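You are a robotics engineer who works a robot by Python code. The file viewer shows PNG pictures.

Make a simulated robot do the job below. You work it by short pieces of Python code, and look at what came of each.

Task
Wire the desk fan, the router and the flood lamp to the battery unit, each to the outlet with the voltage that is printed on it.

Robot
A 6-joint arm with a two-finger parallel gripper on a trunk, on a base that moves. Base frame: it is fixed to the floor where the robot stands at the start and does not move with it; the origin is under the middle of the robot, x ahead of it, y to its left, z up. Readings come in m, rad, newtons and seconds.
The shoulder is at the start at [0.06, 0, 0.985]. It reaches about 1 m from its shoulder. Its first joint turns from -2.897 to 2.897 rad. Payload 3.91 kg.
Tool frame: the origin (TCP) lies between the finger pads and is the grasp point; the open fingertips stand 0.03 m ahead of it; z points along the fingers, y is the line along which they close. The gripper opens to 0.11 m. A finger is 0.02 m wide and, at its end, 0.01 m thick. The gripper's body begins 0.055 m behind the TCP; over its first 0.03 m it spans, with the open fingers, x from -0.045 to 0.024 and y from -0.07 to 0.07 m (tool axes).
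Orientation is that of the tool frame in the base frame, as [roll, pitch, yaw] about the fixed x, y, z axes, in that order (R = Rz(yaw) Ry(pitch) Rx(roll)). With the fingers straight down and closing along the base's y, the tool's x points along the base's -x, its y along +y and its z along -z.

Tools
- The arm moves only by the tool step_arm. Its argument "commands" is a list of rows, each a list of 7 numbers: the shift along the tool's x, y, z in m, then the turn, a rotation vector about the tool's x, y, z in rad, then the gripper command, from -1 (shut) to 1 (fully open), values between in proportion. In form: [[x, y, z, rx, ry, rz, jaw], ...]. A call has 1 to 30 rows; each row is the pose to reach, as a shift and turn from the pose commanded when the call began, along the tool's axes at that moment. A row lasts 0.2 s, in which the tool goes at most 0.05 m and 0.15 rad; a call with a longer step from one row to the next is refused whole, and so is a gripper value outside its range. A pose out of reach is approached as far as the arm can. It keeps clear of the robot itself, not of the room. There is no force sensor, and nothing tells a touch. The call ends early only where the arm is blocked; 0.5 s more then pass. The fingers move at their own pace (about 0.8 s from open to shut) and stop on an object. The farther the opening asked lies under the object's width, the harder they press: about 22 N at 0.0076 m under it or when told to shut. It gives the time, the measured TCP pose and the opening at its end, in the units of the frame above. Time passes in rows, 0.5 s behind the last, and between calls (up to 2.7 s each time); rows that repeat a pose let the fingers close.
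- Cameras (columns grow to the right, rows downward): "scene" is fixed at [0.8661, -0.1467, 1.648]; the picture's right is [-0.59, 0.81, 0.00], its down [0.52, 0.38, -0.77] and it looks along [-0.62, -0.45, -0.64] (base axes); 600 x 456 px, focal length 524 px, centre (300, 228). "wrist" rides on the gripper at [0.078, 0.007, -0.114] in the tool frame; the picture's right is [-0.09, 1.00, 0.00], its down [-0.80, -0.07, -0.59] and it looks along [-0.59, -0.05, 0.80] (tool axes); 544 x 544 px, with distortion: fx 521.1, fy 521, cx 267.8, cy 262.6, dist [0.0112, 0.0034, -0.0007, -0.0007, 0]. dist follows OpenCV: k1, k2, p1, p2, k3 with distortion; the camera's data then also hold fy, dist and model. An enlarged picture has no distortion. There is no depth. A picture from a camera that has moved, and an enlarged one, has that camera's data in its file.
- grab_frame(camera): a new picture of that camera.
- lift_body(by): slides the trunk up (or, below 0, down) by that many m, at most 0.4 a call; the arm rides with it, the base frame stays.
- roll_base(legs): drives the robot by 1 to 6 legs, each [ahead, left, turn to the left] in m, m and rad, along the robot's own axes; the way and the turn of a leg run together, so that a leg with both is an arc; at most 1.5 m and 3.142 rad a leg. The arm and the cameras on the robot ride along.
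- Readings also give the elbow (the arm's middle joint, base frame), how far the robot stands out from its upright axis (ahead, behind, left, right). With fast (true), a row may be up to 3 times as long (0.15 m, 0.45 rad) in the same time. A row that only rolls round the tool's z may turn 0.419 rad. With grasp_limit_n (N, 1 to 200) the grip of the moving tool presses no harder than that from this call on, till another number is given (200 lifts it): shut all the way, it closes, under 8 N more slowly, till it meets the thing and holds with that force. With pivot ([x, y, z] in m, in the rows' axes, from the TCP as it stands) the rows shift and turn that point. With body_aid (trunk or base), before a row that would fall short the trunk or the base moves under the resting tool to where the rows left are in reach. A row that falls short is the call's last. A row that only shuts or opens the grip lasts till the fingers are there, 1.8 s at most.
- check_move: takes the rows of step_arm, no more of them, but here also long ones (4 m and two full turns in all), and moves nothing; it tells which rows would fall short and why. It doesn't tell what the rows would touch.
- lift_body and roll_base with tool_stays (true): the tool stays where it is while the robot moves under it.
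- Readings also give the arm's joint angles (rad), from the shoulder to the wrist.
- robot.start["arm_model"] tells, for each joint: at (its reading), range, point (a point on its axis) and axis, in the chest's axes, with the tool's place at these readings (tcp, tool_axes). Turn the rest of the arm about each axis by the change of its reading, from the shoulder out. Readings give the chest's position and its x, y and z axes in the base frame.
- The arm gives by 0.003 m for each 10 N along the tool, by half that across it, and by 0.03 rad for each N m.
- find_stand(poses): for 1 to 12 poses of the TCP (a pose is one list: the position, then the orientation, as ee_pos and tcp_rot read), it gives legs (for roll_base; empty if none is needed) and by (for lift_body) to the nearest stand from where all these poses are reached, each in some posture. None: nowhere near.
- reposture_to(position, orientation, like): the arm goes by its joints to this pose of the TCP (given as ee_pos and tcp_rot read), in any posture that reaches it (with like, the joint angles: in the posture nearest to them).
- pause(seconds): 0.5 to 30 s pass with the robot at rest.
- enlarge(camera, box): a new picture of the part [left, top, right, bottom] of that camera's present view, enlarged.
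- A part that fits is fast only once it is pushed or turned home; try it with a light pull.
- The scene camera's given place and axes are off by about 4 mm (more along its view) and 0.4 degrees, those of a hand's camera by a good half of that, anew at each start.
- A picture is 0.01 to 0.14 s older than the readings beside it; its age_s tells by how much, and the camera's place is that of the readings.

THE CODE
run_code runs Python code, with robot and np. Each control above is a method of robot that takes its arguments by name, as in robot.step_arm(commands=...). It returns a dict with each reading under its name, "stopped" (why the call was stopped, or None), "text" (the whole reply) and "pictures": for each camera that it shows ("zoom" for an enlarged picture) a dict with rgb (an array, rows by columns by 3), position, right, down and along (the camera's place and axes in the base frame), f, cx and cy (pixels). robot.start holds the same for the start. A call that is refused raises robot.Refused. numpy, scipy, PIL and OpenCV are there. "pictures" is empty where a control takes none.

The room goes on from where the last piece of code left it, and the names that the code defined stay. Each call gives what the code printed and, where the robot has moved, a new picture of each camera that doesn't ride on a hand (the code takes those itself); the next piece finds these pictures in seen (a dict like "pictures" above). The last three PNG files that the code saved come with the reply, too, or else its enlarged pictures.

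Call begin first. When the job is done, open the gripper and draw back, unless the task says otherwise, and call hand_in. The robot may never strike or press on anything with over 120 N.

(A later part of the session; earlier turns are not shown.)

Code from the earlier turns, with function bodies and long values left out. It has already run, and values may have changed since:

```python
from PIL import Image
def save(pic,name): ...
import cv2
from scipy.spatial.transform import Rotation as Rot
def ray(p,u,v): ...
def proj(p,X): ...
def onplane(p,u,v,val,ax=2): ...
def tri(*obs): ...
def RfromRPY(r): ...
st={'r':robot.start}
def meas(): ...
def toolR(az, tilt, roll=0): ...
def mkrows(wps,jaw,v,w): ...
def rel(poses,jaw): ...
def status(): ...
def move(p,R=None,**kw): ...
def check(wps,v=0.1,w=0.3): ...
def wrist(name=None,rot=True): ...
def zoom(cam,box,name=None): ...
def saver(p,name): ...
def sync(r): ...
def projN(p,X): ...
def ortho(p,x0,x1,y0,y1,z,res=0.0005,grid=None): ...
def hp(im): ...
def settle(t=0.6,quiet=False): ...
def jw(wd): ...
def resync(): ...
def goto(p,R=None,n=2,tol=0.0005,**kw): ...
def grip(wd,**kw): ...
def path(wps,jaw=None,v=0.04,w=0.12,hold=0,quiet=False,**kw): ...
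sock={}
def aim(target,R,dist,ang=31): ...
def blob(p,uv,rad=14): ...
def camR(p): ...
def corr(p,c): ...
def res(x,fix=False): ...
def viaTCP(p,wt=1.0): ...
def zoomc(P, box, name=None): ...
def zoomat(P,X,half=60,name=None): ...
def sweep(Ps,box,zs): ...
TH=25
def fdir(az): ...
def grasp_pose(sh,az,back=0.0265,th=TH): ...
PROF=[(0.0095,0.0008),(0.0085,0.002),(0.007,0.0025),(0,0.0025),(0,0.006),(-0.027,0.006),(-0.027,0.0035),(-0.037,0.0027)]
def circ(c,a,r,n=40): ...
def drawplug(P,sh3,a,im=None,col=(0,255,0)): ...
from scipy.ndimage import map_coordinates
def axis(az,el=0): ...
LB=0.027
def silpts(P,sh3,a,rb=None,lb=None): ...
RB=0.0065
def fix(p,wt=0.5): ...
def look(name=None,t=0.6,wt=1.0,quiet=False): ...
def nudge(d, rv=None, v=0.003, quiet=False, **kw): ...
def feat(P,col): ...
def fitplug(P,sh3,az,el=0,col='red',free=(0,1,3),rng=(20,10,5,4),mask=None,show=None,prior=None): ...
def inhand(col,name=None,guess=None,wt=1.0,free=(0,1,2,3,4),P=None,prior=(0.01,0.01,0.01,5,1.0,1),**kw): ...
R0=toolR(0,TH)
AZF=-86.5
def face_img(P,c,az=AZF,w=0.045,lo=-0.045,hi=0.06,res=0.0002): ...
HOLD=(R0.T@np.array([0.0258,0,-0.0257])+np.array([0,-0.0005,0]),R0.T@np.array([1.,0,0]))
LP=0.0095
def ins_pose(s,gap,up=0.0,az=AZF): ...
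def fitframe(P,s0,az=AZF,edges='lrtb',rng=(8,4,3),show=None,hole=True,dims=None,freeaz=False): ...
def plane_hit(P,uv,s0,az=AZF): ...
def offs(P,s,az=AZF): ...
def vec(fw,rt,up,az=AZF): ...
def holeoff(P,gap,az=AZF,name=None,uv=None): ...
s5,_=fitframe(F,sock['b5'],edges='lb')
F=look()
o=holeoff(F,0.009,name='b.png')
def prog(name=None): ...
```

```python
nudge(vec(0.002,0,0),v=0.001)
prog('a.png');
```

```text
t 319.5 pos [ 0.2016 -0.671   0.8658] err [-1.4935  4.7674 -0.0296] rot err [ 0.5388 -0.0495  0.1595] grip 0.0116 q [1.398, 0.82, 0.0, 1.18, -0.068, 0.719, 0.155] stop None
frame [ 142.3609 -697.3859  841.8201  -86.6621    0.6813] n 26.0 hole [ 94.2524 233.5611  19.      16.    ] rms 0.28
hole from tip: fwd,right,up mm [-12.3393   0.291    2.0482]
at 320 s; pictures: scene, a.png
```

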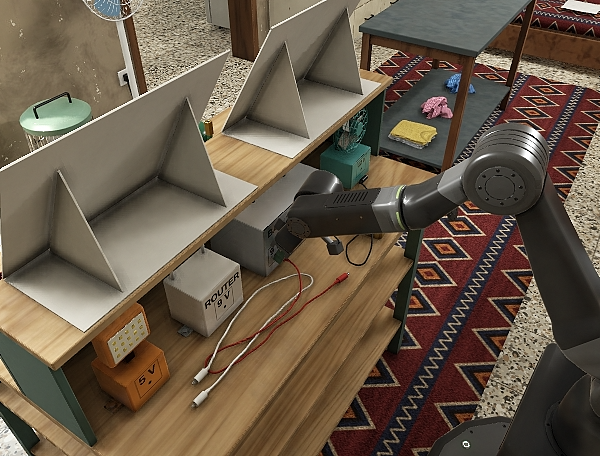

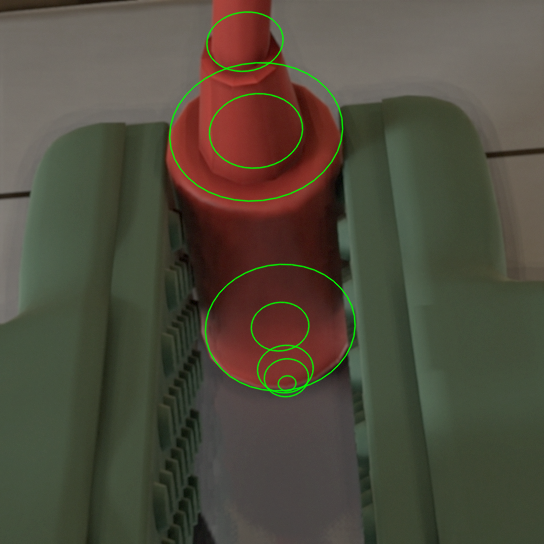

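```python
nudge(vec(-0.004,0,0),v=0.002); prog()
nudge(vec(-0.001,0,0),v=0.001); prog()
nudge(vec(0.002,0,0),v=0.001)
grip(0.028)
nudge(vec(-0.012,0,0.03),v=0.006)
nudge(vec(-0.03,0,0.03),v=0.015,jaw=jw(0.06))
Rv=toolR(AZF,0); move(aim(sock['b9']+vec(-0.015,0,0),Rv,0.24,27),Rv)
G=look('a.png'); ZG=zoomat(G,sock['b9']+vec(-0.015,0,0),50,'b.png')
zoom('scene',[250,215,310,275],'c.png');
```

```text
t 320.9 pos [ 0.2016 -0.6709  0.8656] err [-1.2493  0.8748 -0.2296] rot err [ 0.2496 -0.0158 -0.0936] grip 0.0116 q [1.396, 0.815, 0.0, 1.189, -0.075, 0.709, 0.161] stop None
frame [ 142.3597 -697.2401  841.6546  -86.7049    0.632 ] n 25.0 hole [ 94.2968 233.634   19.      16.    ] rms 0.25
hole from tip: fwd,right,up mm [-12.4142   0.2707   1.9076]
t 321.9 pos [ 0.2017 -0.6708  0.8655] err [-1.0883 -0.0233 -0.3296] rot err [ 0.1353 -0.0226  0.021 ] grip 0.0116 q [1.396, 0.813, 0.0, 1.194, -0.079, 0.703, 0.166] stop None
frame [ 142.4465 -697.4426  841.6044  -86.6217    0.5499] n 26.0 hole [ 94.3529 233.6375  19.      16.    ] rms 0.28
hole from tip: fwd,right,up mm [-12.3161   0.2962   1.8164]
t 323.2 pos [ 0.2017 -0.6709  0.8656] err [-1.2104  1.873  -0.2296] rot err [ 0.3603  0.0529 -0.0075] grip 0.0116 q [1.396, 0.815, 0.0, 1.19, -0.077, 0.709, 0.162] stop None
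t 324.0 pos [ 0.2015 -0.6724  0.8656] err [-1.4104  0.373  -0.2296] rot err [-0.3358  0.1656  0.0911] grip 0.0286 q [1.395, 0.813, 0.0, 1.192, -0.084, 0.698, 0.169] stop None
t 325.5 pos [ 0.2009 -0.6605  0.897 ] err [-1.2778  0.2953  1.1704] rot err [-0.3356  0.166  -0.0235] grip 0.0286 q [1.391, 0.752, 0.0, 1.21, -0.082, 0.74, 0.169] stop None
t 326.7 pos [ 0.1998 -0.6306  0.9264] err [-0.5463  0.2513  0.5704] rot err [-0.1669  0.2287 -0.2194] grip 0.0596 q [1.386, 0.66, 0.0, 1.278, -0.082, 0.766, 0.175] stop None
t 328.0 pos [ 0.1987 -0.6475  0.941 ] err [-1.369   1.3319  2.0579] rot err [-0.1015 -0.2126  0.1788] grip 0.0596 q [1.412, 0.862, 0.0, 0.803, 0.0, 1.471, 0.098] stop None
t 328.6 pos [ 0.1979 -0.6482  0.9401] err [-2.169   0.6319  1.1579] rot err [-0.2158 -0.2198  0.179 ] grip 0.0596 q [1.41, 0.866, 0.0, 0.801, 0.002, 1.47, 0.098] stop None
at 329 s; pictures: scene, a.png, b.png, c.png
```

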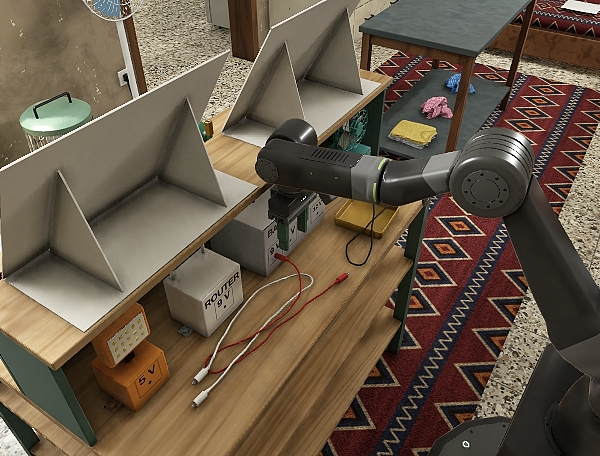

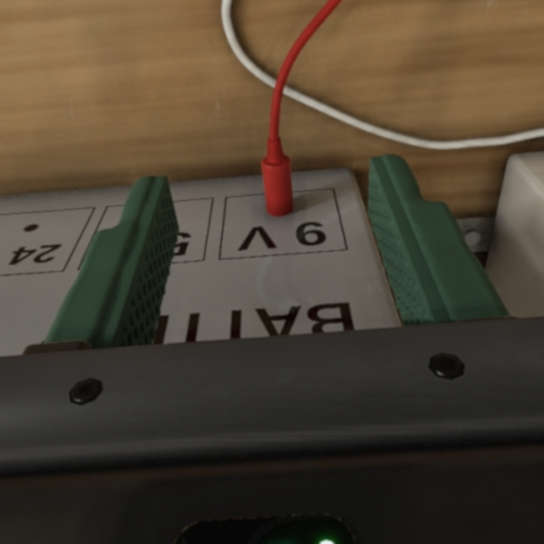

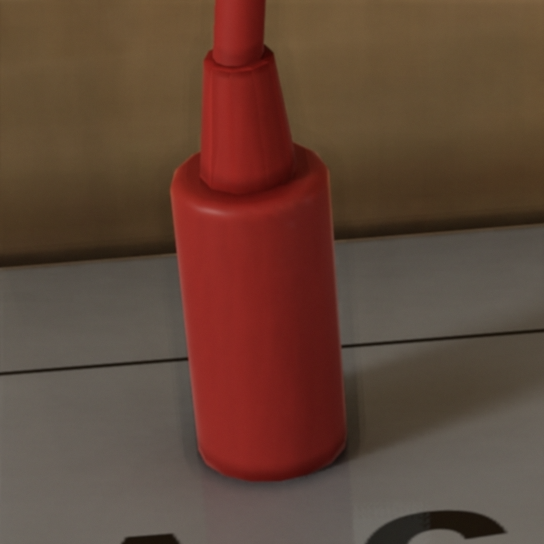

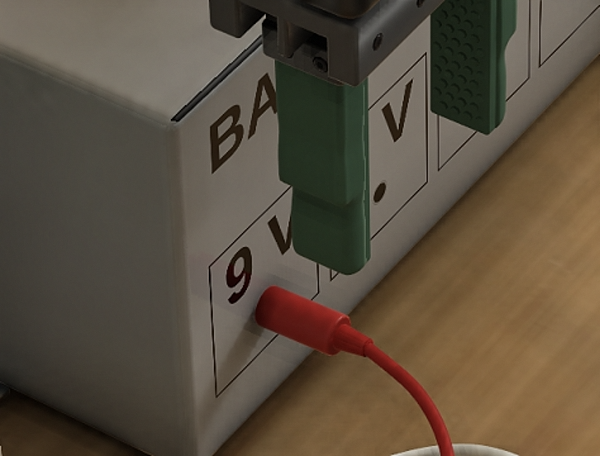

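```python
s9g,_=fitframe(G,sock['b9'],hole=False)
x,_=fitplug(ZG,s9g,AZF,free=(0,1,3,4))
print('shoulder gap mm',(s9g-x[:3])@fdir(AZF)*1000)
nudge(vec(-0.09,0,0.0),v=0.02)
Rv=toolR(AZF,15); move(aim([0.385,-0.66,0.83],Rv,0.33,27),Rv,jaw=1.0)
G2=look('a.png',wt=0.5)
```

```text
frame [ 201.5884 -694.8898  841.2118  -86.3652    0.2679] n 50.0 hole None rms 0.11
fit [  0.2016  -0.6949   0.8412 -85.9959  -1.5304   0.0065] rms 0.62 | shoulder from TCP fwd,toolY,up mm [ 35.2682   0.3277 -98.8882] daz -41.6
shoulder gap mm 0.0389810607958749
t 330.0 pos [ 0.1929 -0.5606  0.9393] err [-1.6746 -1.6002  0.3579] rot err [-0.2194 -0.1626  0.1789] grip 0.0596 q [1.395, 0.656, 0.0, 1.168, 0.0, 1.311, 0.113] stop None
t 332.0 pos [ 0.3783 -0.5424  0.9858] err [0.3795 1.8508 0.4899] rot err [-0.3566  0.011  -0.0022] grip 0.1095 q [1.038, 0.574, 0.0, 1.211, -0.136, 1.121, 0.518] stop None
t 332.6 pos [ 0.3782 -0.5426  0.9861] err [0.2795 1.6508 0.7899] rot err [-0.3566  0.011  -0.0022] grip 0.1095 q [1.038, 0.574, 0.0, 1.211, -0.136, 1.121, 0.518] stop None
at 333 s; pictures: scene, a.png
```

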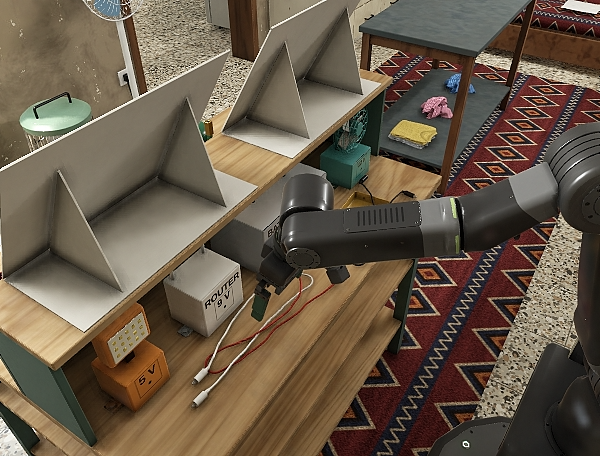

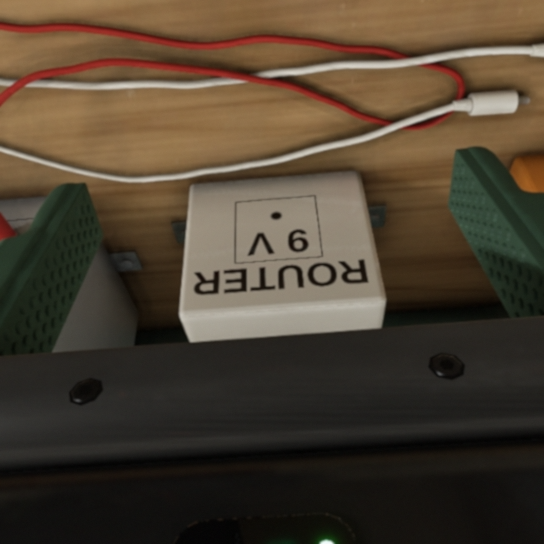

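```python
def survey(k,specs,name):
    Ps=[];ob=[];tiles=[]
    for az,t,d in specs:
        Rv=toolR(az,t); move(aim(sock[k],Rv,d),Rv,quiet=True)
        P=look(wt=0.5,quiet=True); Ps.append(P)
        b=blob(P,proj(P,sock[k]),20)
        if b is None: b=blob(P,proj(P,sock[k]),14)
        if b is not None: ob.append((P,b[0],b[1]))
        print(b)
    X,e=tri(*ob); print(k,'tri',X,e*1000); sock[k]=X
    for P in Ps:
        fitframe(P,X,freeaz=True,show='t.png'); tiles.append(np.array(Image.open('t.png'))[60:360,120:420])
    Image.fromarray(np.hstack(tiles)).save(name); return Ps
PR=survey('rout',[(-60,25,0.29),(-86,30,0.27),(-115,25,0.29)],'a.png')
PL=survey('lamp',[(-60,25,0.29),(-86,30,0.27),(-105,25,0.29)],'b.png')
```

```text
[293.0563 212.2447  11.      10.    ]
[287.6212 213.2847  14.      12.    ]
[279.3956 208.7153  10.      11.    ]
rout tri [ 0.382  -0.6861  0.8388] [0.5408 0.5689 0.054 ]
frame [ 380.892  -684.5627  840.7953  -86.4073    0.609 ] n 56.0 hole [293.0442 212.2566  11.      10.    ] rms 0.2
frame [ 381.6384 -683.6387  839.6283  -86.6753    0.576 ] n 56.0 hole [287.6282 213.2865  14.      12.    ] rms 0.15
frame [ 383.2272 -683.7566  840.8235  -86.4263    0.4845] n 56.0 hole [279.4057 208.7227  10.      11.    ] rms 0.14
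[288.2909 216.0486  10.       9.    ]
[285.1893 216.0732  12.      11.    ]
[282.2629 214.286   10.       9.    ]
lamp tri [ 0.5917 -0.6742  0.8397] [0.3595 0.4702 0.2224]
frame [ 591.1592 -673.3832  840.8317  -86.54      0.5061] n 56.0 hole [288.2902 216.0488  10.       9.    ] rms 0.19
frame [ 591.1406 -673.016   840.2469  -86.7252    0.6531] n 56.0 hole [285.1943 216.0731  12.      11.    ] rms 0.13
frame [ 592.494  -672.1344  841.2366  -86.3946    0.4957] n 56.0 hole [282.2704 214.278   10.       9.    ] rms 0.15
at 346 s; pictures: scene, a.png, t.png, b.png
```

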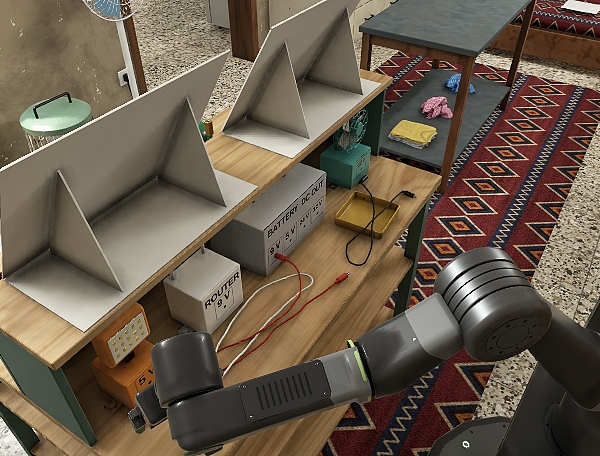

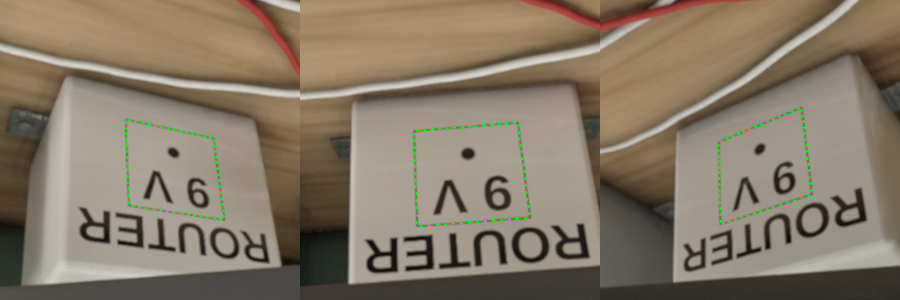

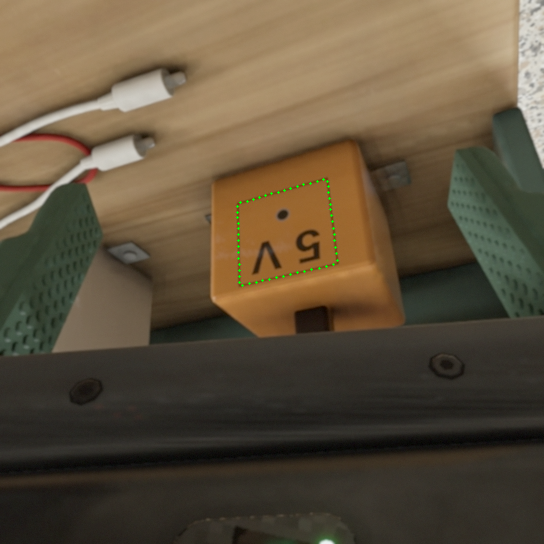

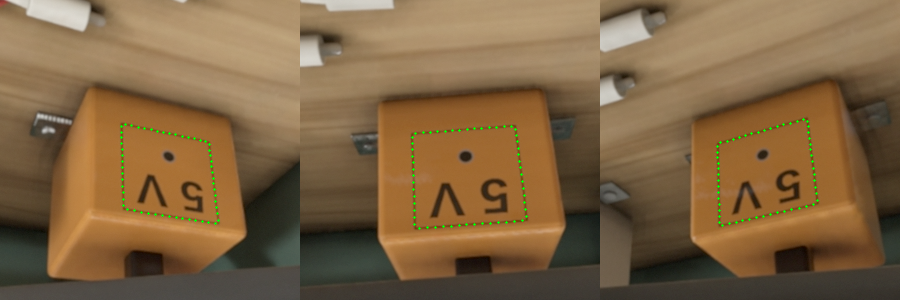

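```python
sock['rout']=np.array([0.382,-0.6850,0.8400]); sock['lamp']=np.array([0.5917,-0.6738,0.8403])
ZA=0.806; FWD=0.027; UP=-0.0255
def hover(sh,az,h,col,name=None,jaw=None,via=(),v=0.02,rng=(30,15,6,4)):
    Rg=toolR(az,TH); p=np.array([sh[0],sh[1],ZA-UP+h])-FWD*fdir(az)
    path(list(via)+[(p,Rg)],jaw=jaw,v=v,w=0.12)
    return measplug(sh,az,col,name,rng=rng)
def measplug(sh,az,col,name=None,rng=(20,10,5,4)):
    P=look(quiet=True); Z=zoomat(P,np.r_[sh[:2],ZA]-0.01*fdir(az),75)
    x,_=fitplug(Z,np.r_[sh[:2],ZA],az,col=col,show=name,rng=rng)
    x2,_=fitplug(Z,x[:3],x[3],col=col,free=(0,1,2,3),rng=(4,4))
    pt,Rt=P['tcp']; print('read-cmd',(pt-st['p'])*1000)
    return dict(x=x,x2=x2,pt=pt,Rt=Rt,P=P,Z=Z)
m=hover([0.1325,-0.5525],171,0.03,'red','a.png',jaw=jw(0.024),via=[([0.45,-0.53,0.97],toolR(-100,20)),([0.2,-0.55,0.94],toolR(-170,TH))],v=0.03)
```

```text
t 351.4 pos [ 0.1585 -0.5578  0.8638] err [-0.6676 -1.0763  2.3   ] rot err [0.0963 0.0818 0.367 ] grip 0.0239 q [1.321, 0.808, 0.0, 1.274, -0.421, 1.267, 2.143] stop None
fit [  0.1343  -0.5551   0.806  183.96     0.       0.0065] rms 2.64 | shoulder from TCP fwd,toolY,up mm [ 24.315    1.0008 -57.6   ] daz 12.77
fit [  0.1327  -0.5548   0.8045 184.39     0.       0.0065] rms 2.37 | shoulder from TCP fwd,toolY,up mm [ 25.923    0.972  -59.1463] daz 13.2
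read-cmd [-0.6676 -1.0763  2.1   ]
at 352 s; pictures: scene, a.png
```

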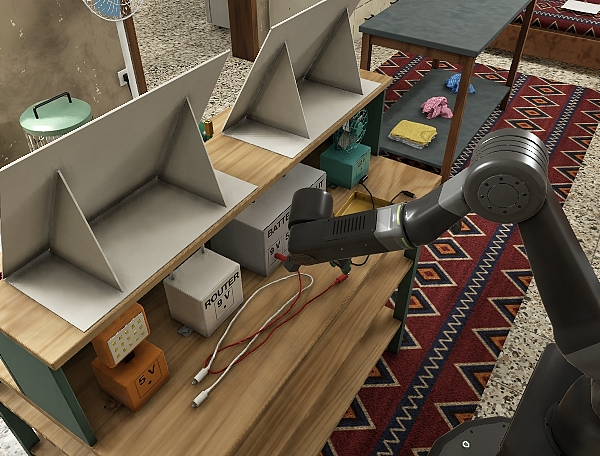

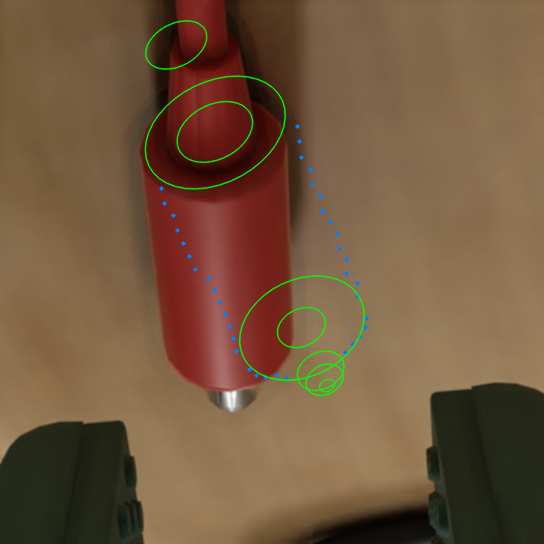

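```python
def coarse(P,sh3,az,col,span=0.009,daz=(-12,-6,0,6,12)):
    F=feat(P,col); F={'red':lambda:F[...,0],'white':lambda:F[...,0]+F[...,1],'black':lambda:F[...,0]-F[...,1]}[col]()
    best=(-1e9,)
    for da in daz:
        a=axis(az+da); r_=np.cross(a,[0,0,1.])
        for df in np.arange(-span,span+1e-6,0.001):
            for dr in np.arange(-span,span+1e-6,0.001):
                s_=np.array(sh3)+df*a+dr*r_
                i_=projN(P,silpts(P,s_-0.001*a,a,RB-0.0009)); o_=projN(P,silpts(P,s_+0.001*a,a,RB+0.0009))
                d=map_coordinates(F,[i_[:,1],i_[:,0]],order=0,mode='nearest')-map_coordinates(F,[o_[:,1],o_[:,0]],order=0,mode='nearest')
                sc=np.clip(d,-0.5,0.6).sum()
                if sc>best[0]: best=(sc,s_,az+da)
    return best[1],best[2]
def fitrest(Z,sh,az,col,name=None,span=0.009,daz=(-12,-6,0,6,12)):
    s_,a_=coarse(Z,np.r_[sh[:2],ZA],az,col,span,daz)
    x,_=fitplug(Z,s_,a_,col=col,show=name,rng=(12,6,4))
    x2,_=fitplug(Z,x[:3],x[3],col=col,free=(0,1,2,3),rng=(4,4))
    pt,Rt=Z['tcp']; print('read-cmd',(pt-st['p'])*1000)
    return dict(x=x,x2=x2,pt=pt,Rt=Rt,Z=Z)
def measplug(sh,az,col,name=None,rng=None,span=0.009,daz=(-12,-6,0,6,12)):
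    P=look(quiet=True); Z=zoomat(P,np.r_[sh[:2],ZA]-0.01*fdir(az),75)
    m=fitrest(Z,sh,az,col,name,span,daz); m['P']=P; return m
m=fitrest(m['Z'],[0.1325,-0.5525],171,'red','a.png')
```

```text
fit [  0.1347  -0.5476   0.806  168.811    0.       0.0065] rms 0.73 | shoulder from TCP fwd,toolY,up mm [ 25.123   -6.4112 -57.6   ] daz -2.38
fit [  0.1329  -0.5472   0.8046 168.8919   0.       0.0065] rms 0.44 | shoulder from TCP fwd,toolY,up mm [ 26.9234  -6.5377 -59.0186] daz -2.3
read-cmd [-0.6676 -1.0763  2.1   ]
at 352 s; pictures: a.png
```

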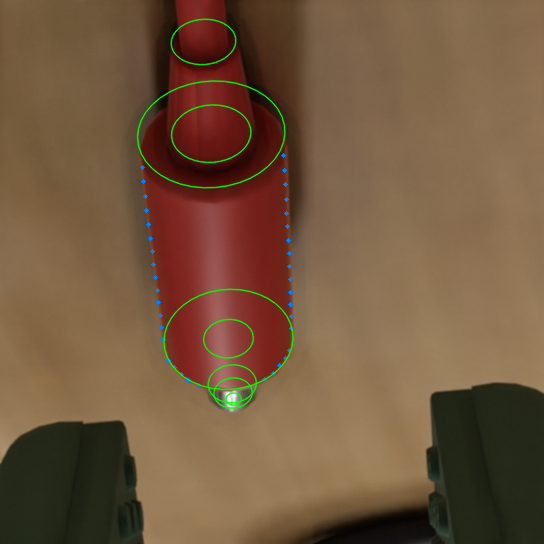

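```python
def align(m,h,v=0.006,lat=0.0):
    # move so that the plug is at its grasp place, h below
    x,x2,pt,Rt=m['x'],m['x2'],m['pt'],m['Rt']
    o=m['Z']['position']; z_est=0.5*x[2]+0.5*(x2[2]+0.0012)
    s_=o+(x[:3]-o)*(z_est-o[2])/(x[2]-o[2])
    want=s_-FWD*fdir(x[3])+[0,0,-UP+h]+lat*np.cross(fdir(x[3]),[0,0,1.])
    d=want-pt; fz=Rt[:,2]; daz=(x[3]-np.degrees(np.arctan2(fz[1],fz[0]))+180)%360-180
    print('move mm',d*1000,'daz',daz)
    R2=Rot.from_rotvec([0,0,np.radians(daz)]).as_matrix()@st['R']
    p0=st['p'].copy()
    path([(p0+d*[1,1,0.3 if d[2]<-0.02 else 0],R2),(p0+d,R2)],v=v,w=0.06)
m0=m; align(m,0.012)
m=measplug(m['x'],m['x'][3],'red','a.png',span=0.003,daz=(0,))
align(m,0.0,v=0.003)
m=measplug(m['x'],m['x'][3],'red','b.png',span=0.003,daz=(0,))
```

```text
move mm [  2.5202   4.9785 -20.2093] daz -2.3794792466979118
t 353.4 pos [ 0.159  -0.5519  0.8418] err [-2.6878 -0.1548  0.5093] rot err [-0.1073 -0.1149  0.2453] grip 0.0239 q [1.319, 0.827, 0.0, 1.304, -0.414, 1.234, 2.204] stop None
fit [  0.1349  -0.5493   0.806  168.9395   0.       0.0065] rms 1.0 | shoulder from TCP fwd,toolY,up mm [ 24.1597   2.0292 -35.9   ] daz -0.11
fit [  0.1325  -0.5488   0.8044 168.9395   0.       0.0065] rms 0.5 | shoulder from TCP fwd,toolY,up mm [ 26.5799   1.9786 -37.5105] daz -0.11
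read-cmd [-2.6878 -0.1548  0.6093]
move mm [  2.1242  -2.4975 -10.6052] daz -0.10527028548565909
t 355.5 pos [ 0.1631 -0.5533  0.8333] err [-0.712   0.9427  2.6145] rot err [-0.0073 -0.1933  0.2978] grip 0.0239 q [1.316, 0.846, 0.0, 1.304, -0.415, 1.218, 2.215] stop None
fit [  0.1322  -0.5481   0.806  168.8202   0.       0.0065] rms 0.79 | shoulder from TCP fwd,toolY,up mm [ 31.2718   0.7409 -27.7   ] daz -0.22
fit [  0.134   -0.5485   0.8071 168.8218   0.       0.0065] rms 0.48 | shoulder from TCP fwd,toolY,up mm [ 29.4203   0.8077 -26.6146] daz -0.22
read-cmd [-0.812   0.8427  3.0145]
at 356 s; pictures: scene, a.png, b.png
```

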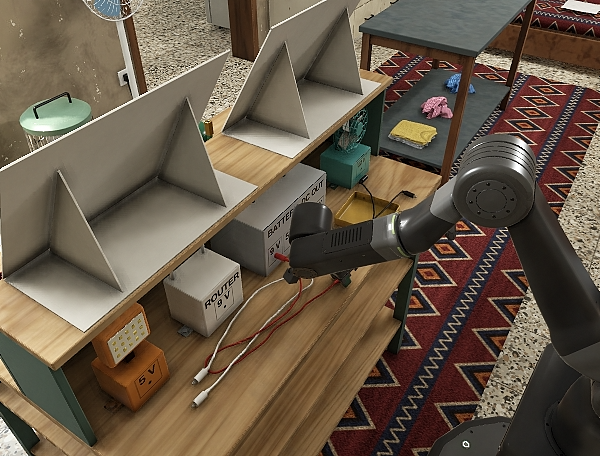

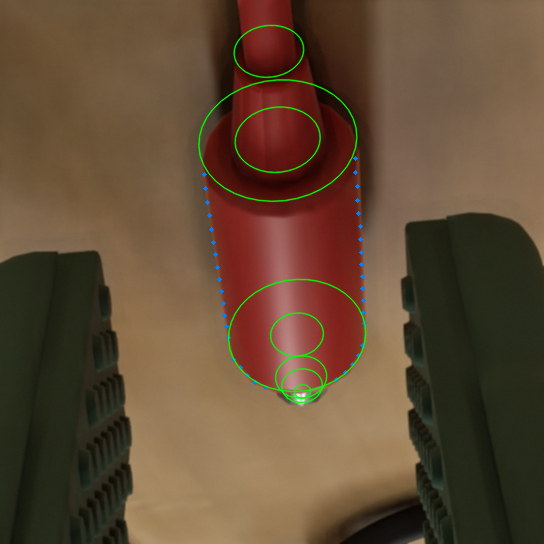

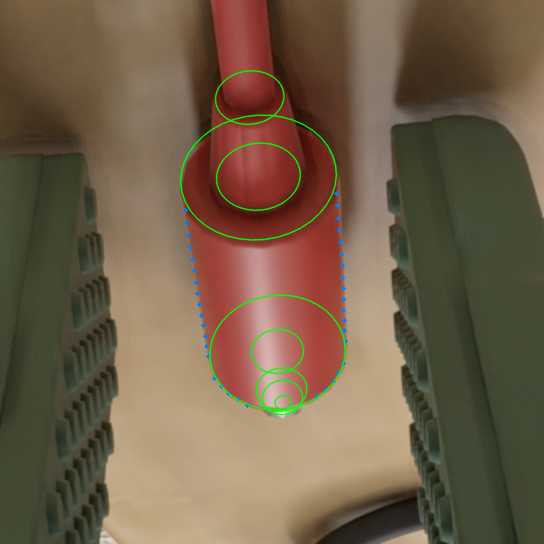

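```python
nudge(fdir(168.8)*0.002+m['Rt'][:,1]*0.0008,v=0.002)
m=measplug(m['x'],m['x'][3],'red',span=0.003,daz=(0,))
def sethold(fwd,up):
    global HOLD
    HOLD=(R0.T@np.array([fwd,0,up])+np.array([0,-0.0005,0]),R0.T@np.array([1.,0,0]))
grip(0)
nudge([0,0,0.04],v=0.008)
sethold(0.027,-0.0257)
h2,P,Z=inhand('red','b.png',free=(0,1),prior=None); print(h2)
```

```text
t 356.9 pos [ 0.1595 -0.5538  0.8316] err [-2.1956  0.8392  0.9134] rot err [-0.068  -0.1811  0.1545] grip 0.0239 q [1.321, 0.848, 0.0, 1.302, -0.415, 1.216, 2.21] stop None
fit [  0.1344  -0.5481   0.806  168.839    0.       0.0065] rms 0.71 | shoulder from TCP fwd,toolY,up mm [ 25.8747  -0.7288 -25.7   ] daz -0.21
fit [  0.1334  -0.5479   0.8053 168.8545   0.       0.0065] rms 0.64 | shoulder from TCP fwd,toolY,up mm [ 26.9955  -0.7738 -26.3639] daz -0.19
read-cmd [-1.9956  0.8392  1.0134]
t 358.3 pos [ 0.1589 -0.5549  0.833 ] err [-2.7956 -0.2608  2.3134] rot err [-0.2376  0.0285  0.2514] grip 0.0116 q [1.319, 0.848, 0.0, 1.302, -0.421, 1.218, 2.213] stop None
t 359.8 pos [ 0.1601 -0.5551  0.8725] err [-1.5956 -0.4608  1.8134] rot err [-0.2885  0.0388  0.2756] grip 0.0116 q [1.318, 0.796, 0.0, 1.269, -0.408, 1.297, 2.18] stop None
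fit [  0.1331  -0.549    0.8455 168.7666   0.0958   0.0065] rms 2.53 | shoulder from TCP fwd,toolY,up mm [ 27.3415  -0.7477 -25.6567] daz -0.51
(array([-0.0139, -0.0007,  0.0348]), array([-0.9063,  0.    ,  0.4226]))
at 360 s; pictures: scene, b.png
```

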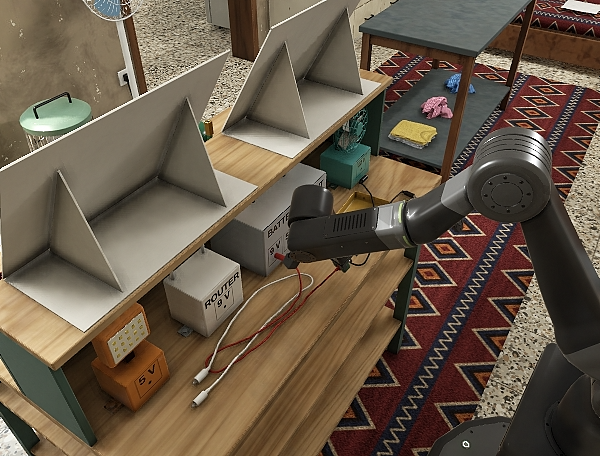

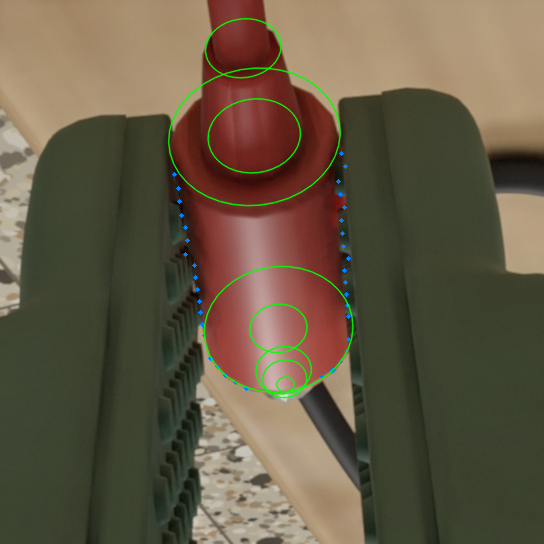

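```python
def sethold(fwd,up,lat=-0.0007):
    global HOLD
    HOLD=(R0.T@np.array([fwd-0.0029,0,up+0.0018])+np.array([0,lat,0]),R0.T@np.array([1.,0,0]))
sethold(0.0275,-0.0257)
p1,R1=ins_pose(sock['rout']+vec(0,0.062,0),0.035,0.02); print(p1)
path([(st['p']+[0,0,0.04],st['R']),([0.25,-0.57,0.92],toolR(-130,TH)),(p1,R1)],v=0.015,w=0.1)
F=look('b.png')
s_,_=fitframe(F,sock['rout'],show='a.png',freeaz=True); o=offs(F,s_)
```

```text
[ 0.3166 -0.6198  0.8839]
t 365.3 pos [ 0.3158 -0.6202  0.8851] err [-0.7959 -0.4288  1.2   ] rot err [-0.1545  0.021   0.2215] grip 0.0116 q [1.182, 0.731, 0.0, 1.311, -0.218, 0.693, 0.466] stop None
t 365.9 pos [ 0.3157 -0.6201  0.8851] err [-0.8959 -0.3288  1.2   ] rot err [-0.1576  0.0731  0.0253] grip 0.0116 q [1.182, 0.731, 0.0, 1.311, -0.22, 0.693, 0.468] stop None
frame [ 382.2468 -683.8942  840.5905  -86.5953    0.5661] n 55.0 hole [429.4827 225.9909  16.      13.    ] rms 0.2
hole from tip: fwd,right,up mm [ 33.5739 -63.2474 -20.7016]
at 366 s; pictures: scene, b.png, a.png
```

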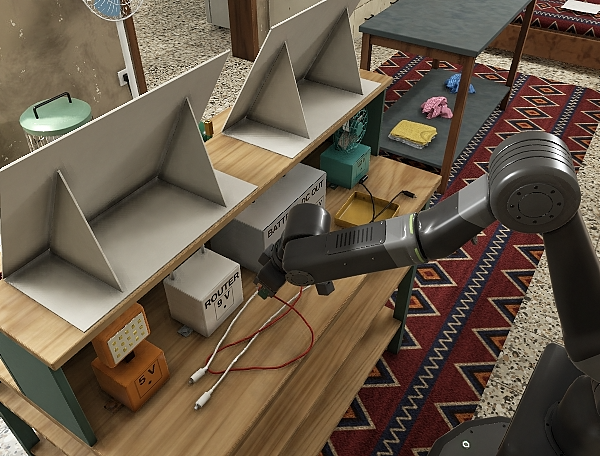

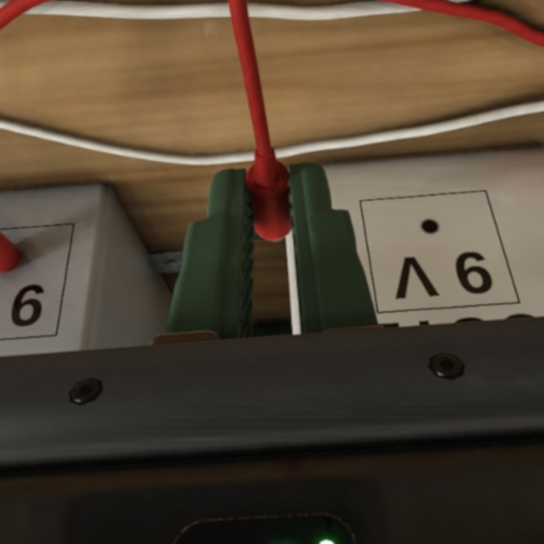

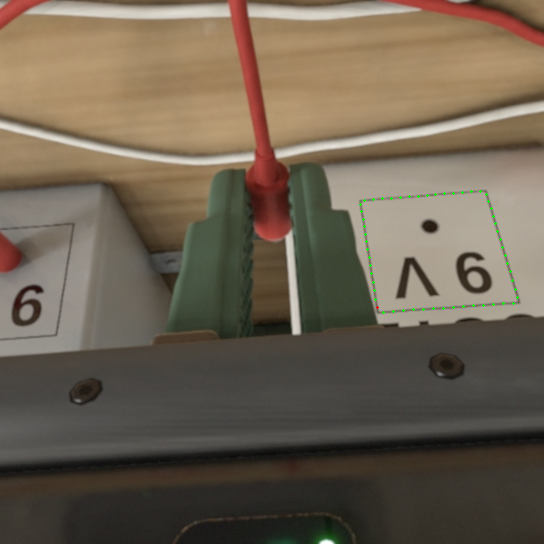

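```python
def sethold(fwd,up,lat=-0.0001):
    global HOLD
    HOLD=(R0.T@np.array([fwd-0.0029,0,up+0.0016])+np.array([0,lat,0]),R0.T@np.array([1.,0,0]))
sethold(0.0275,-0.0257); o=offs(F,s_)
path([(st['p']+vec(0,o[1],0),st['R']),(st['p']+vec(o[0]-0.016,o[1],o[2]),st['R'])],v=0.008)
F=look(); print('world gap',offs(F,s_)[0]); o=holeoff(F,0.016,name='a.png')
nudge(vec(0.005,o[1],o[2]),v=0.002)
F=look(); offs(F,s_); o=holeoff(F,0.011,name='b.png')
```

```text
hole from tip: fwd,right,up mm [ 33.5736 -62.6477 -20.5008]
t 368.9 pos [ 0.3807 -0.6315  0.8648] err [0.5004 1.9874 1.4008] rot err [-0.0973  0.0248  0.0496] grip 0.0116 q [1.091, 0.819, 0.0, 1.222, -0.271, 0.714, 0.59] stop None
t 369.5 pos [ 0.3805 -0.6317  0.8648] err [0.3004 1.7874 1.4008] rot err [-0.0433  0.0802  0.0254] grip 0.0116 q [1.091, 0.819, 0.0, 1.222, -0.271, 0.714, 0.59] stop None
hole from tip: fwd,right,up mm [18.0874  1.3232 -0.1325]
world gap 0.018087384544570588
hole at [ 0.3836 -0.6817  0.8423]
hole from tip: fwd,right,up mm [16.     -0.1257  1.5821]
t 370.4 pos [ 0.3793 -0.638   0.8651] err [-1.3303  0.4704  0.1187] rot err [-0.0433  0.0802  0.0254] grip 0.0116 q [1.096, 0.827, 0.0, 1.201, -0.264, 0.726, 0.579] stop None
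t 371.0 pos [ 0.3794 -0.6378  0.8649] err [-1.2303  0.6704 -0.0813] rot err [-0.0433  0.0802  0.0254] grip 0.0116 q [1.096, 0.827, 0.0, 1.201, -0.264, 0.724, 0.579] stop None
hole from tip: fwd,right,up mm [12.0659 -0.1471 -0.2325]
hole at [ 0.3825 -0.6828  0.8411]
hole from tip: fwd,right,up mm [11.     -0.4878  0.3115]
at 371 s; pictures: scene, a.png, b.png
```

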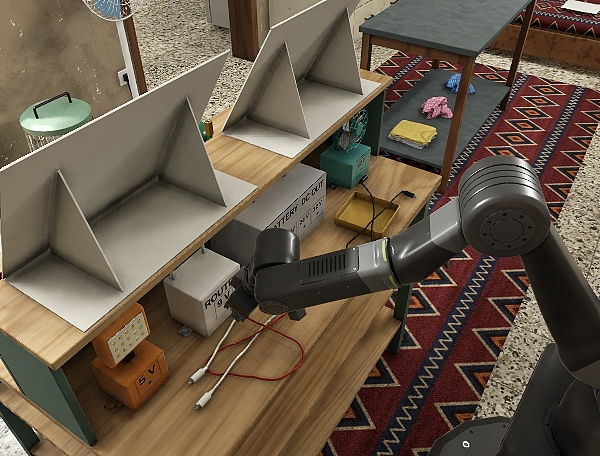

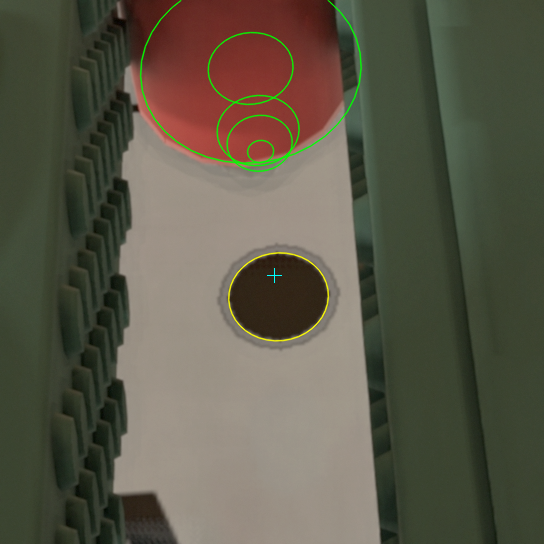

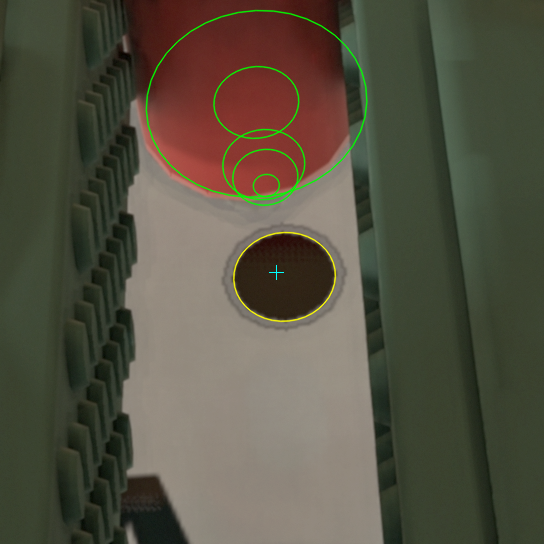

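```python
def prog(s,name=None,edges='lrb'):
    F=look(quiet=True); pt,Rt=F['tcp']
    print('  read-cmd fwd %.1f'%((pt-st['p'])@fdir(AZF)*1000),end=' '); offs(F,s)
    Z=zoomat(F,pt+Rt@(HOLD[0]-0.004*HOLD[1]),110)
    im=np.clip(255*(Z['rgb']/255.)**0.7,0,255).astype(np.uint8); drawplug(Z,pt+Rt@HOLD[0],Rt@HOLD[1],im)
    if name: Image.fromarray(im).save(name)
    return im
ims=[]
nudge(vec(0.005,-0.0007,-0.0001),v=0.002,quiet=True); ims.append(prog(s_))
nudge(vec(0.009,0,0),v=0.0015,quiet=True); ims.append(prog(s_))
nudge(vec(0.004,0,0),v=0.001,quiet=True); ims.append(prog(s_))
Image.fromarray(np.hstack(ims)).save('a.png')
```

```text
read-cmd fwd -0.7 hole from tip: fwd,right,up mm [7.0142 0.5458 0.0675]
  read-cmd fwd -1.6 hole from tip: fwd,right,up mm [-0.9596  1.017  -0.3306]
  read-cmd fwd -2.5 hole from tip: fwd,right,up mm [-3.9508  1.1655  0.6397]
at 377 s; pictures: scene, a.png
```

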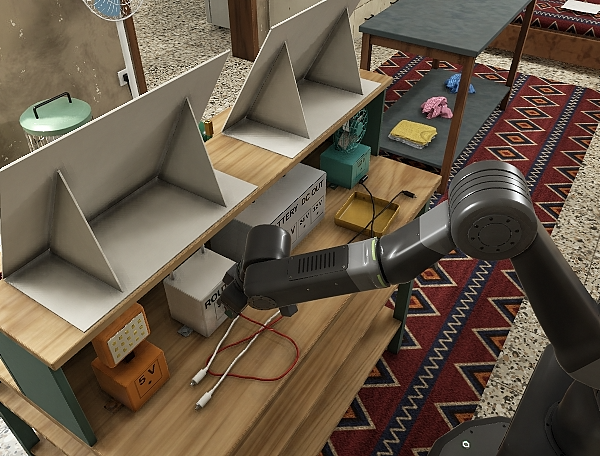

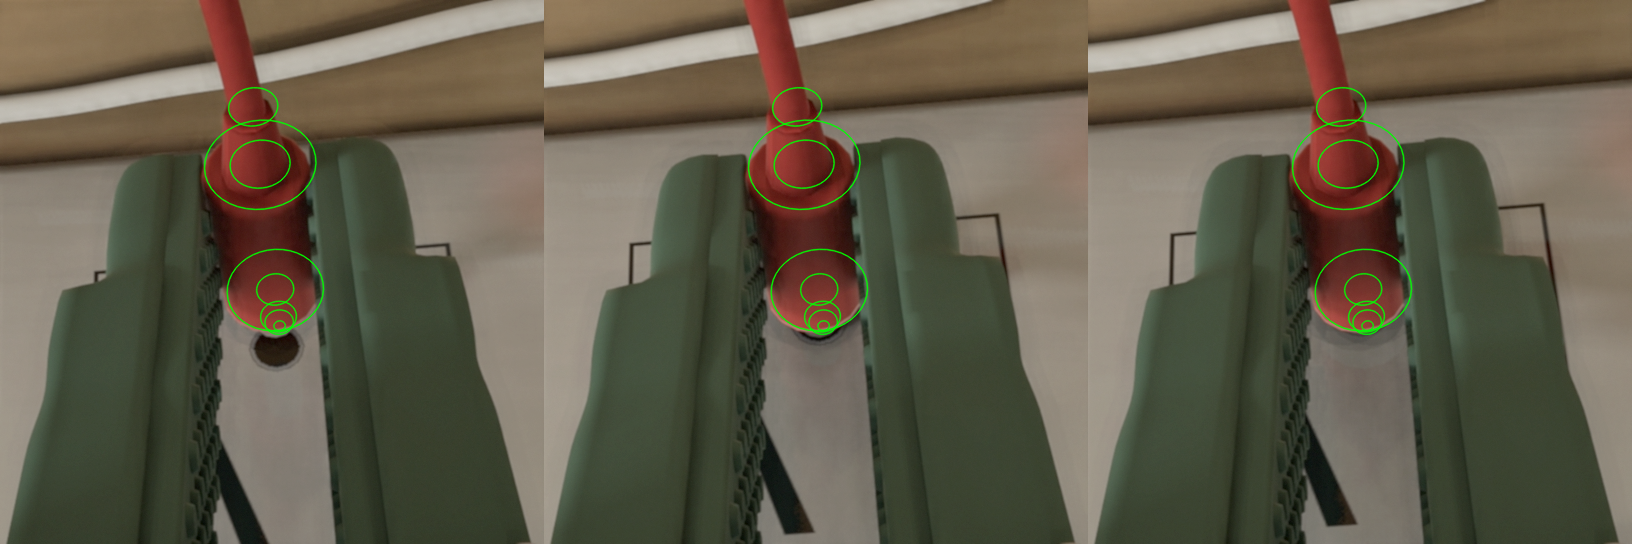

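```python
ims=[]
for i in range(4):
    nudge(vec(0.0025,0,0),v=0.001,quiet=True); ims.append(prog(s_)[100:400])
Image.fromarray(np.vstack([np.hstack(ims[:2]),np.hstack(ims[2:])])).save('a.png')
```

```text
read-cmd fwd -1.3 hole from tip: fwd,right,up mm [-7.711   2.0375 -1.0603]
  read-cmd fwd -2.6 hole from tip: fwd,right,up mm [-8.9024  1.758   0.0393]
  read-cmd fwd -4.6 hole from tip: fwd,right,up mm [-9.2549  1.8     0.1428]
  read-cmd fwd -7.5 hole from tip: fwd,right,up mm [-8.7285 -0.3865  0.8771]
at 383 s; pictures: scene, a.png
```

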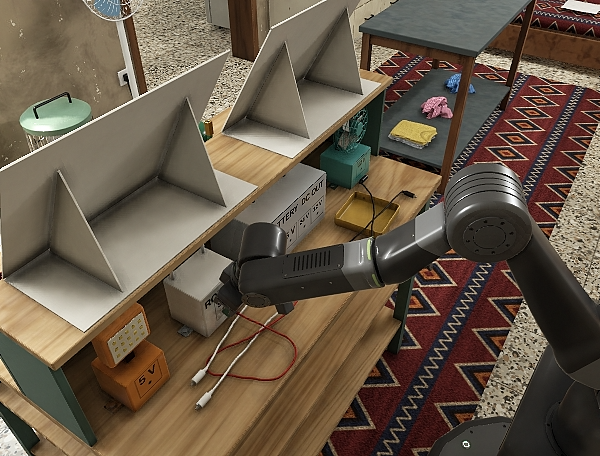

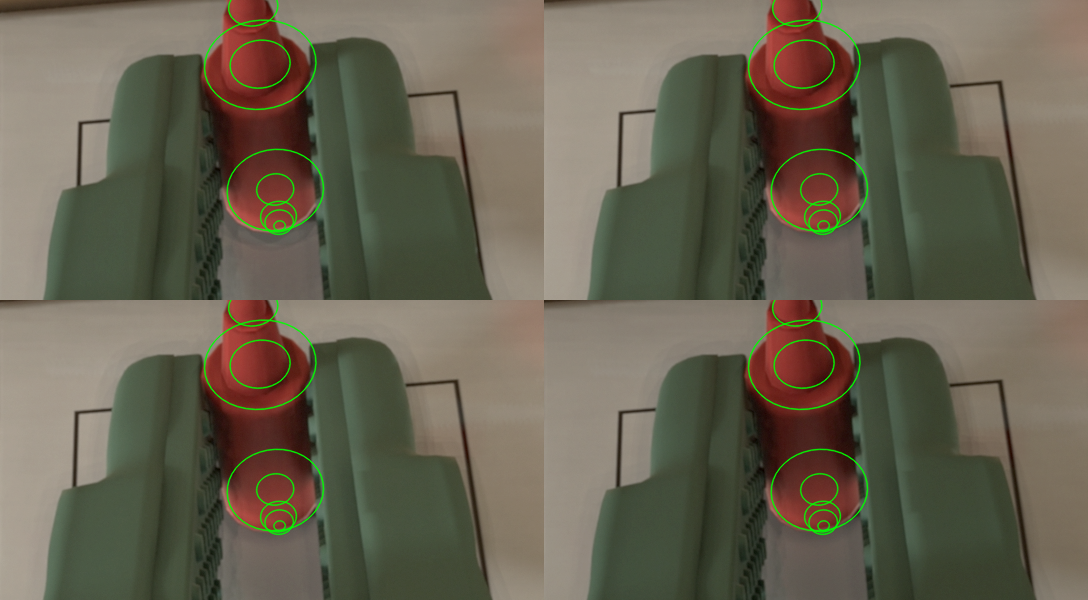

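```python
ims=[]
nudge(vec(-0.006,0,0),v=0.002,quiet=True); ims.append(prog(s_)[100:400])
nudge(vec(-0.0015,0,0),v=0.001,quiet=True); ims.append(prog(s_)[100:400])
nudge(vec(0.003,0,0),v=0.001,quiet=True); ims.append(prog(s_)[100:400])
Image.fromarray(np.hstack(ims)).save('a.png')
def release(k,col,name):
    grip(0.028)
    nudge(vec(-0.012,0,0.03),v=0.006,quiet=True)
    nudge(vec(-0.03,0,0.01),v=0.015,jaw=jw(0.09),quiet=True)
    G=look(quiet=True); ZG=zoomat(G,sock[k]+vec(-0.012,0,0),55)
    sg,_=fitframe(G,sock[k],hole=False)
    x,im=fitplug(ZG,sg,AZF,free=(0,1,3),col=col,rng=(12,6,4))
    print('shoulder gap mm',(sg-x[:3])@fdir(AZF)*1000)
    Image.fromarray(np.hstack([G['rgb'],im])).save(name)
release('rout','red','b.png')
```

```text
read-cmd fwd -1.7 hole from tip: fwd,right,up mm [-8.8108 -0.4652  0.7718]
  read-cmd fwd -0.4 hole from tip: fwd,right,up mm [-8.7982 -0.3027  0.5995]
  read-cmd fwd -3.2 hole from tip: fwd,right,up mm [-8.8595 -0.3971  0.7038]
t 387.5 pos [ 0.3813 -0.6621  0.8636] err [-1.4637 -0.2161 -1.2813] rot err [-0.2047 -0.0952 -0.0119] grip 0.0283 q [1.11, 0.876, 0.0, 1.107, -0.241, 0.763, 0.543] stop None
frame [ 381.1889 -684.6862  840.7746  -86.5052    0.5631] n 54.0 hole None rms 0.28
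fit [  0.3814  -0.6847   0.8408 -86.1147   0.       0.0065] rms 0.67 | shoulder from TCP fwd,toolY,up mm [ 64.7536  -1.5667 -64.4254] daz 0.71
shoulder gap mm -0.052420863052060285
at 391 s; pictures: scene, a.png, b.png
```

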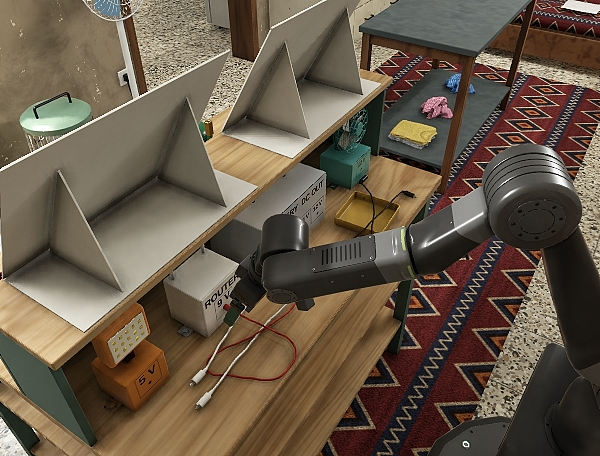

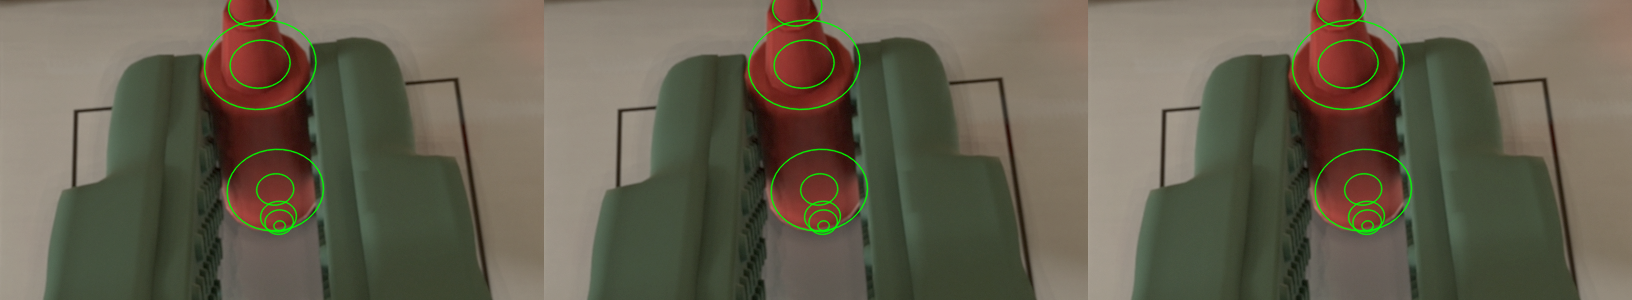

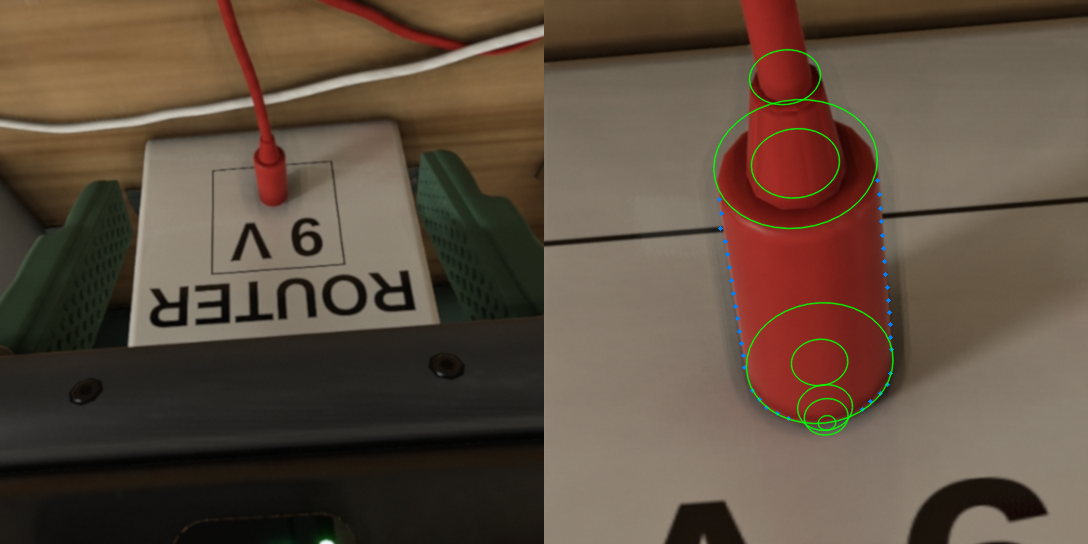

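```python
nudge(vec(-0.05,0,0.04),v=0.02,quiet=True)
Rv=toolR(AZF,0); move([0.47,-0.53,1.0],Rv,jaw=1.0)
H1=look('a.png',wt=0.5)
move([0.27,-0.53,1.0],Rv)
H2=look(wt=0.5)
Image.fromarray(np.hstack([ortho(H2,0.1,0.37,-0.72,-0.47,0.803,grid=0.05),ortho(H1,0.37,0.65,-0.72,-0.47,0.803,grid=0.05)])).save('b.png')
```

```text
t 393.9 pos [ 0.4684 -0.5279  0.9977] err [-1.6  2.1 -2.3] rot err [-0.1775  0.0798  0.5222] grip 0.1099 q [0.939, 0.742, 0.0, 0.859, -0.003, 1.538, 0.565] stop None
t 394.5 pos [ 0.4685 -0.5279  0.9978] err [-1.5  2.1 -2.2] rot err [-0.1775  0.0798  0.5222] grip 0.1099 q [0.939, 0.742, 0.0, 0.859, -0.003, 1.538, 0.565] stop None
t 396.6 pos [ 0.2674 -0.531   0.9994] err [-2.6 -1.  -0.6] rot err [-0.1775  0.0798  0.5222] grip 0.1099 q [1.248, 0.569, 0.0, 1.133, -0.003, 1.435, 0.255] stop None
t 397.2 pos [ 0.2673 -0.531   0.9994] err [-2.7 -1.  -0.6] rot err [-0.1775  0.0798  0.5222] grip 0.1099 q [1.25, 0.569, 0.0, 1.133, -0.003, 1.435, 0.255] stop None
at 397 s; pictures: scene, a.png, b.png
```

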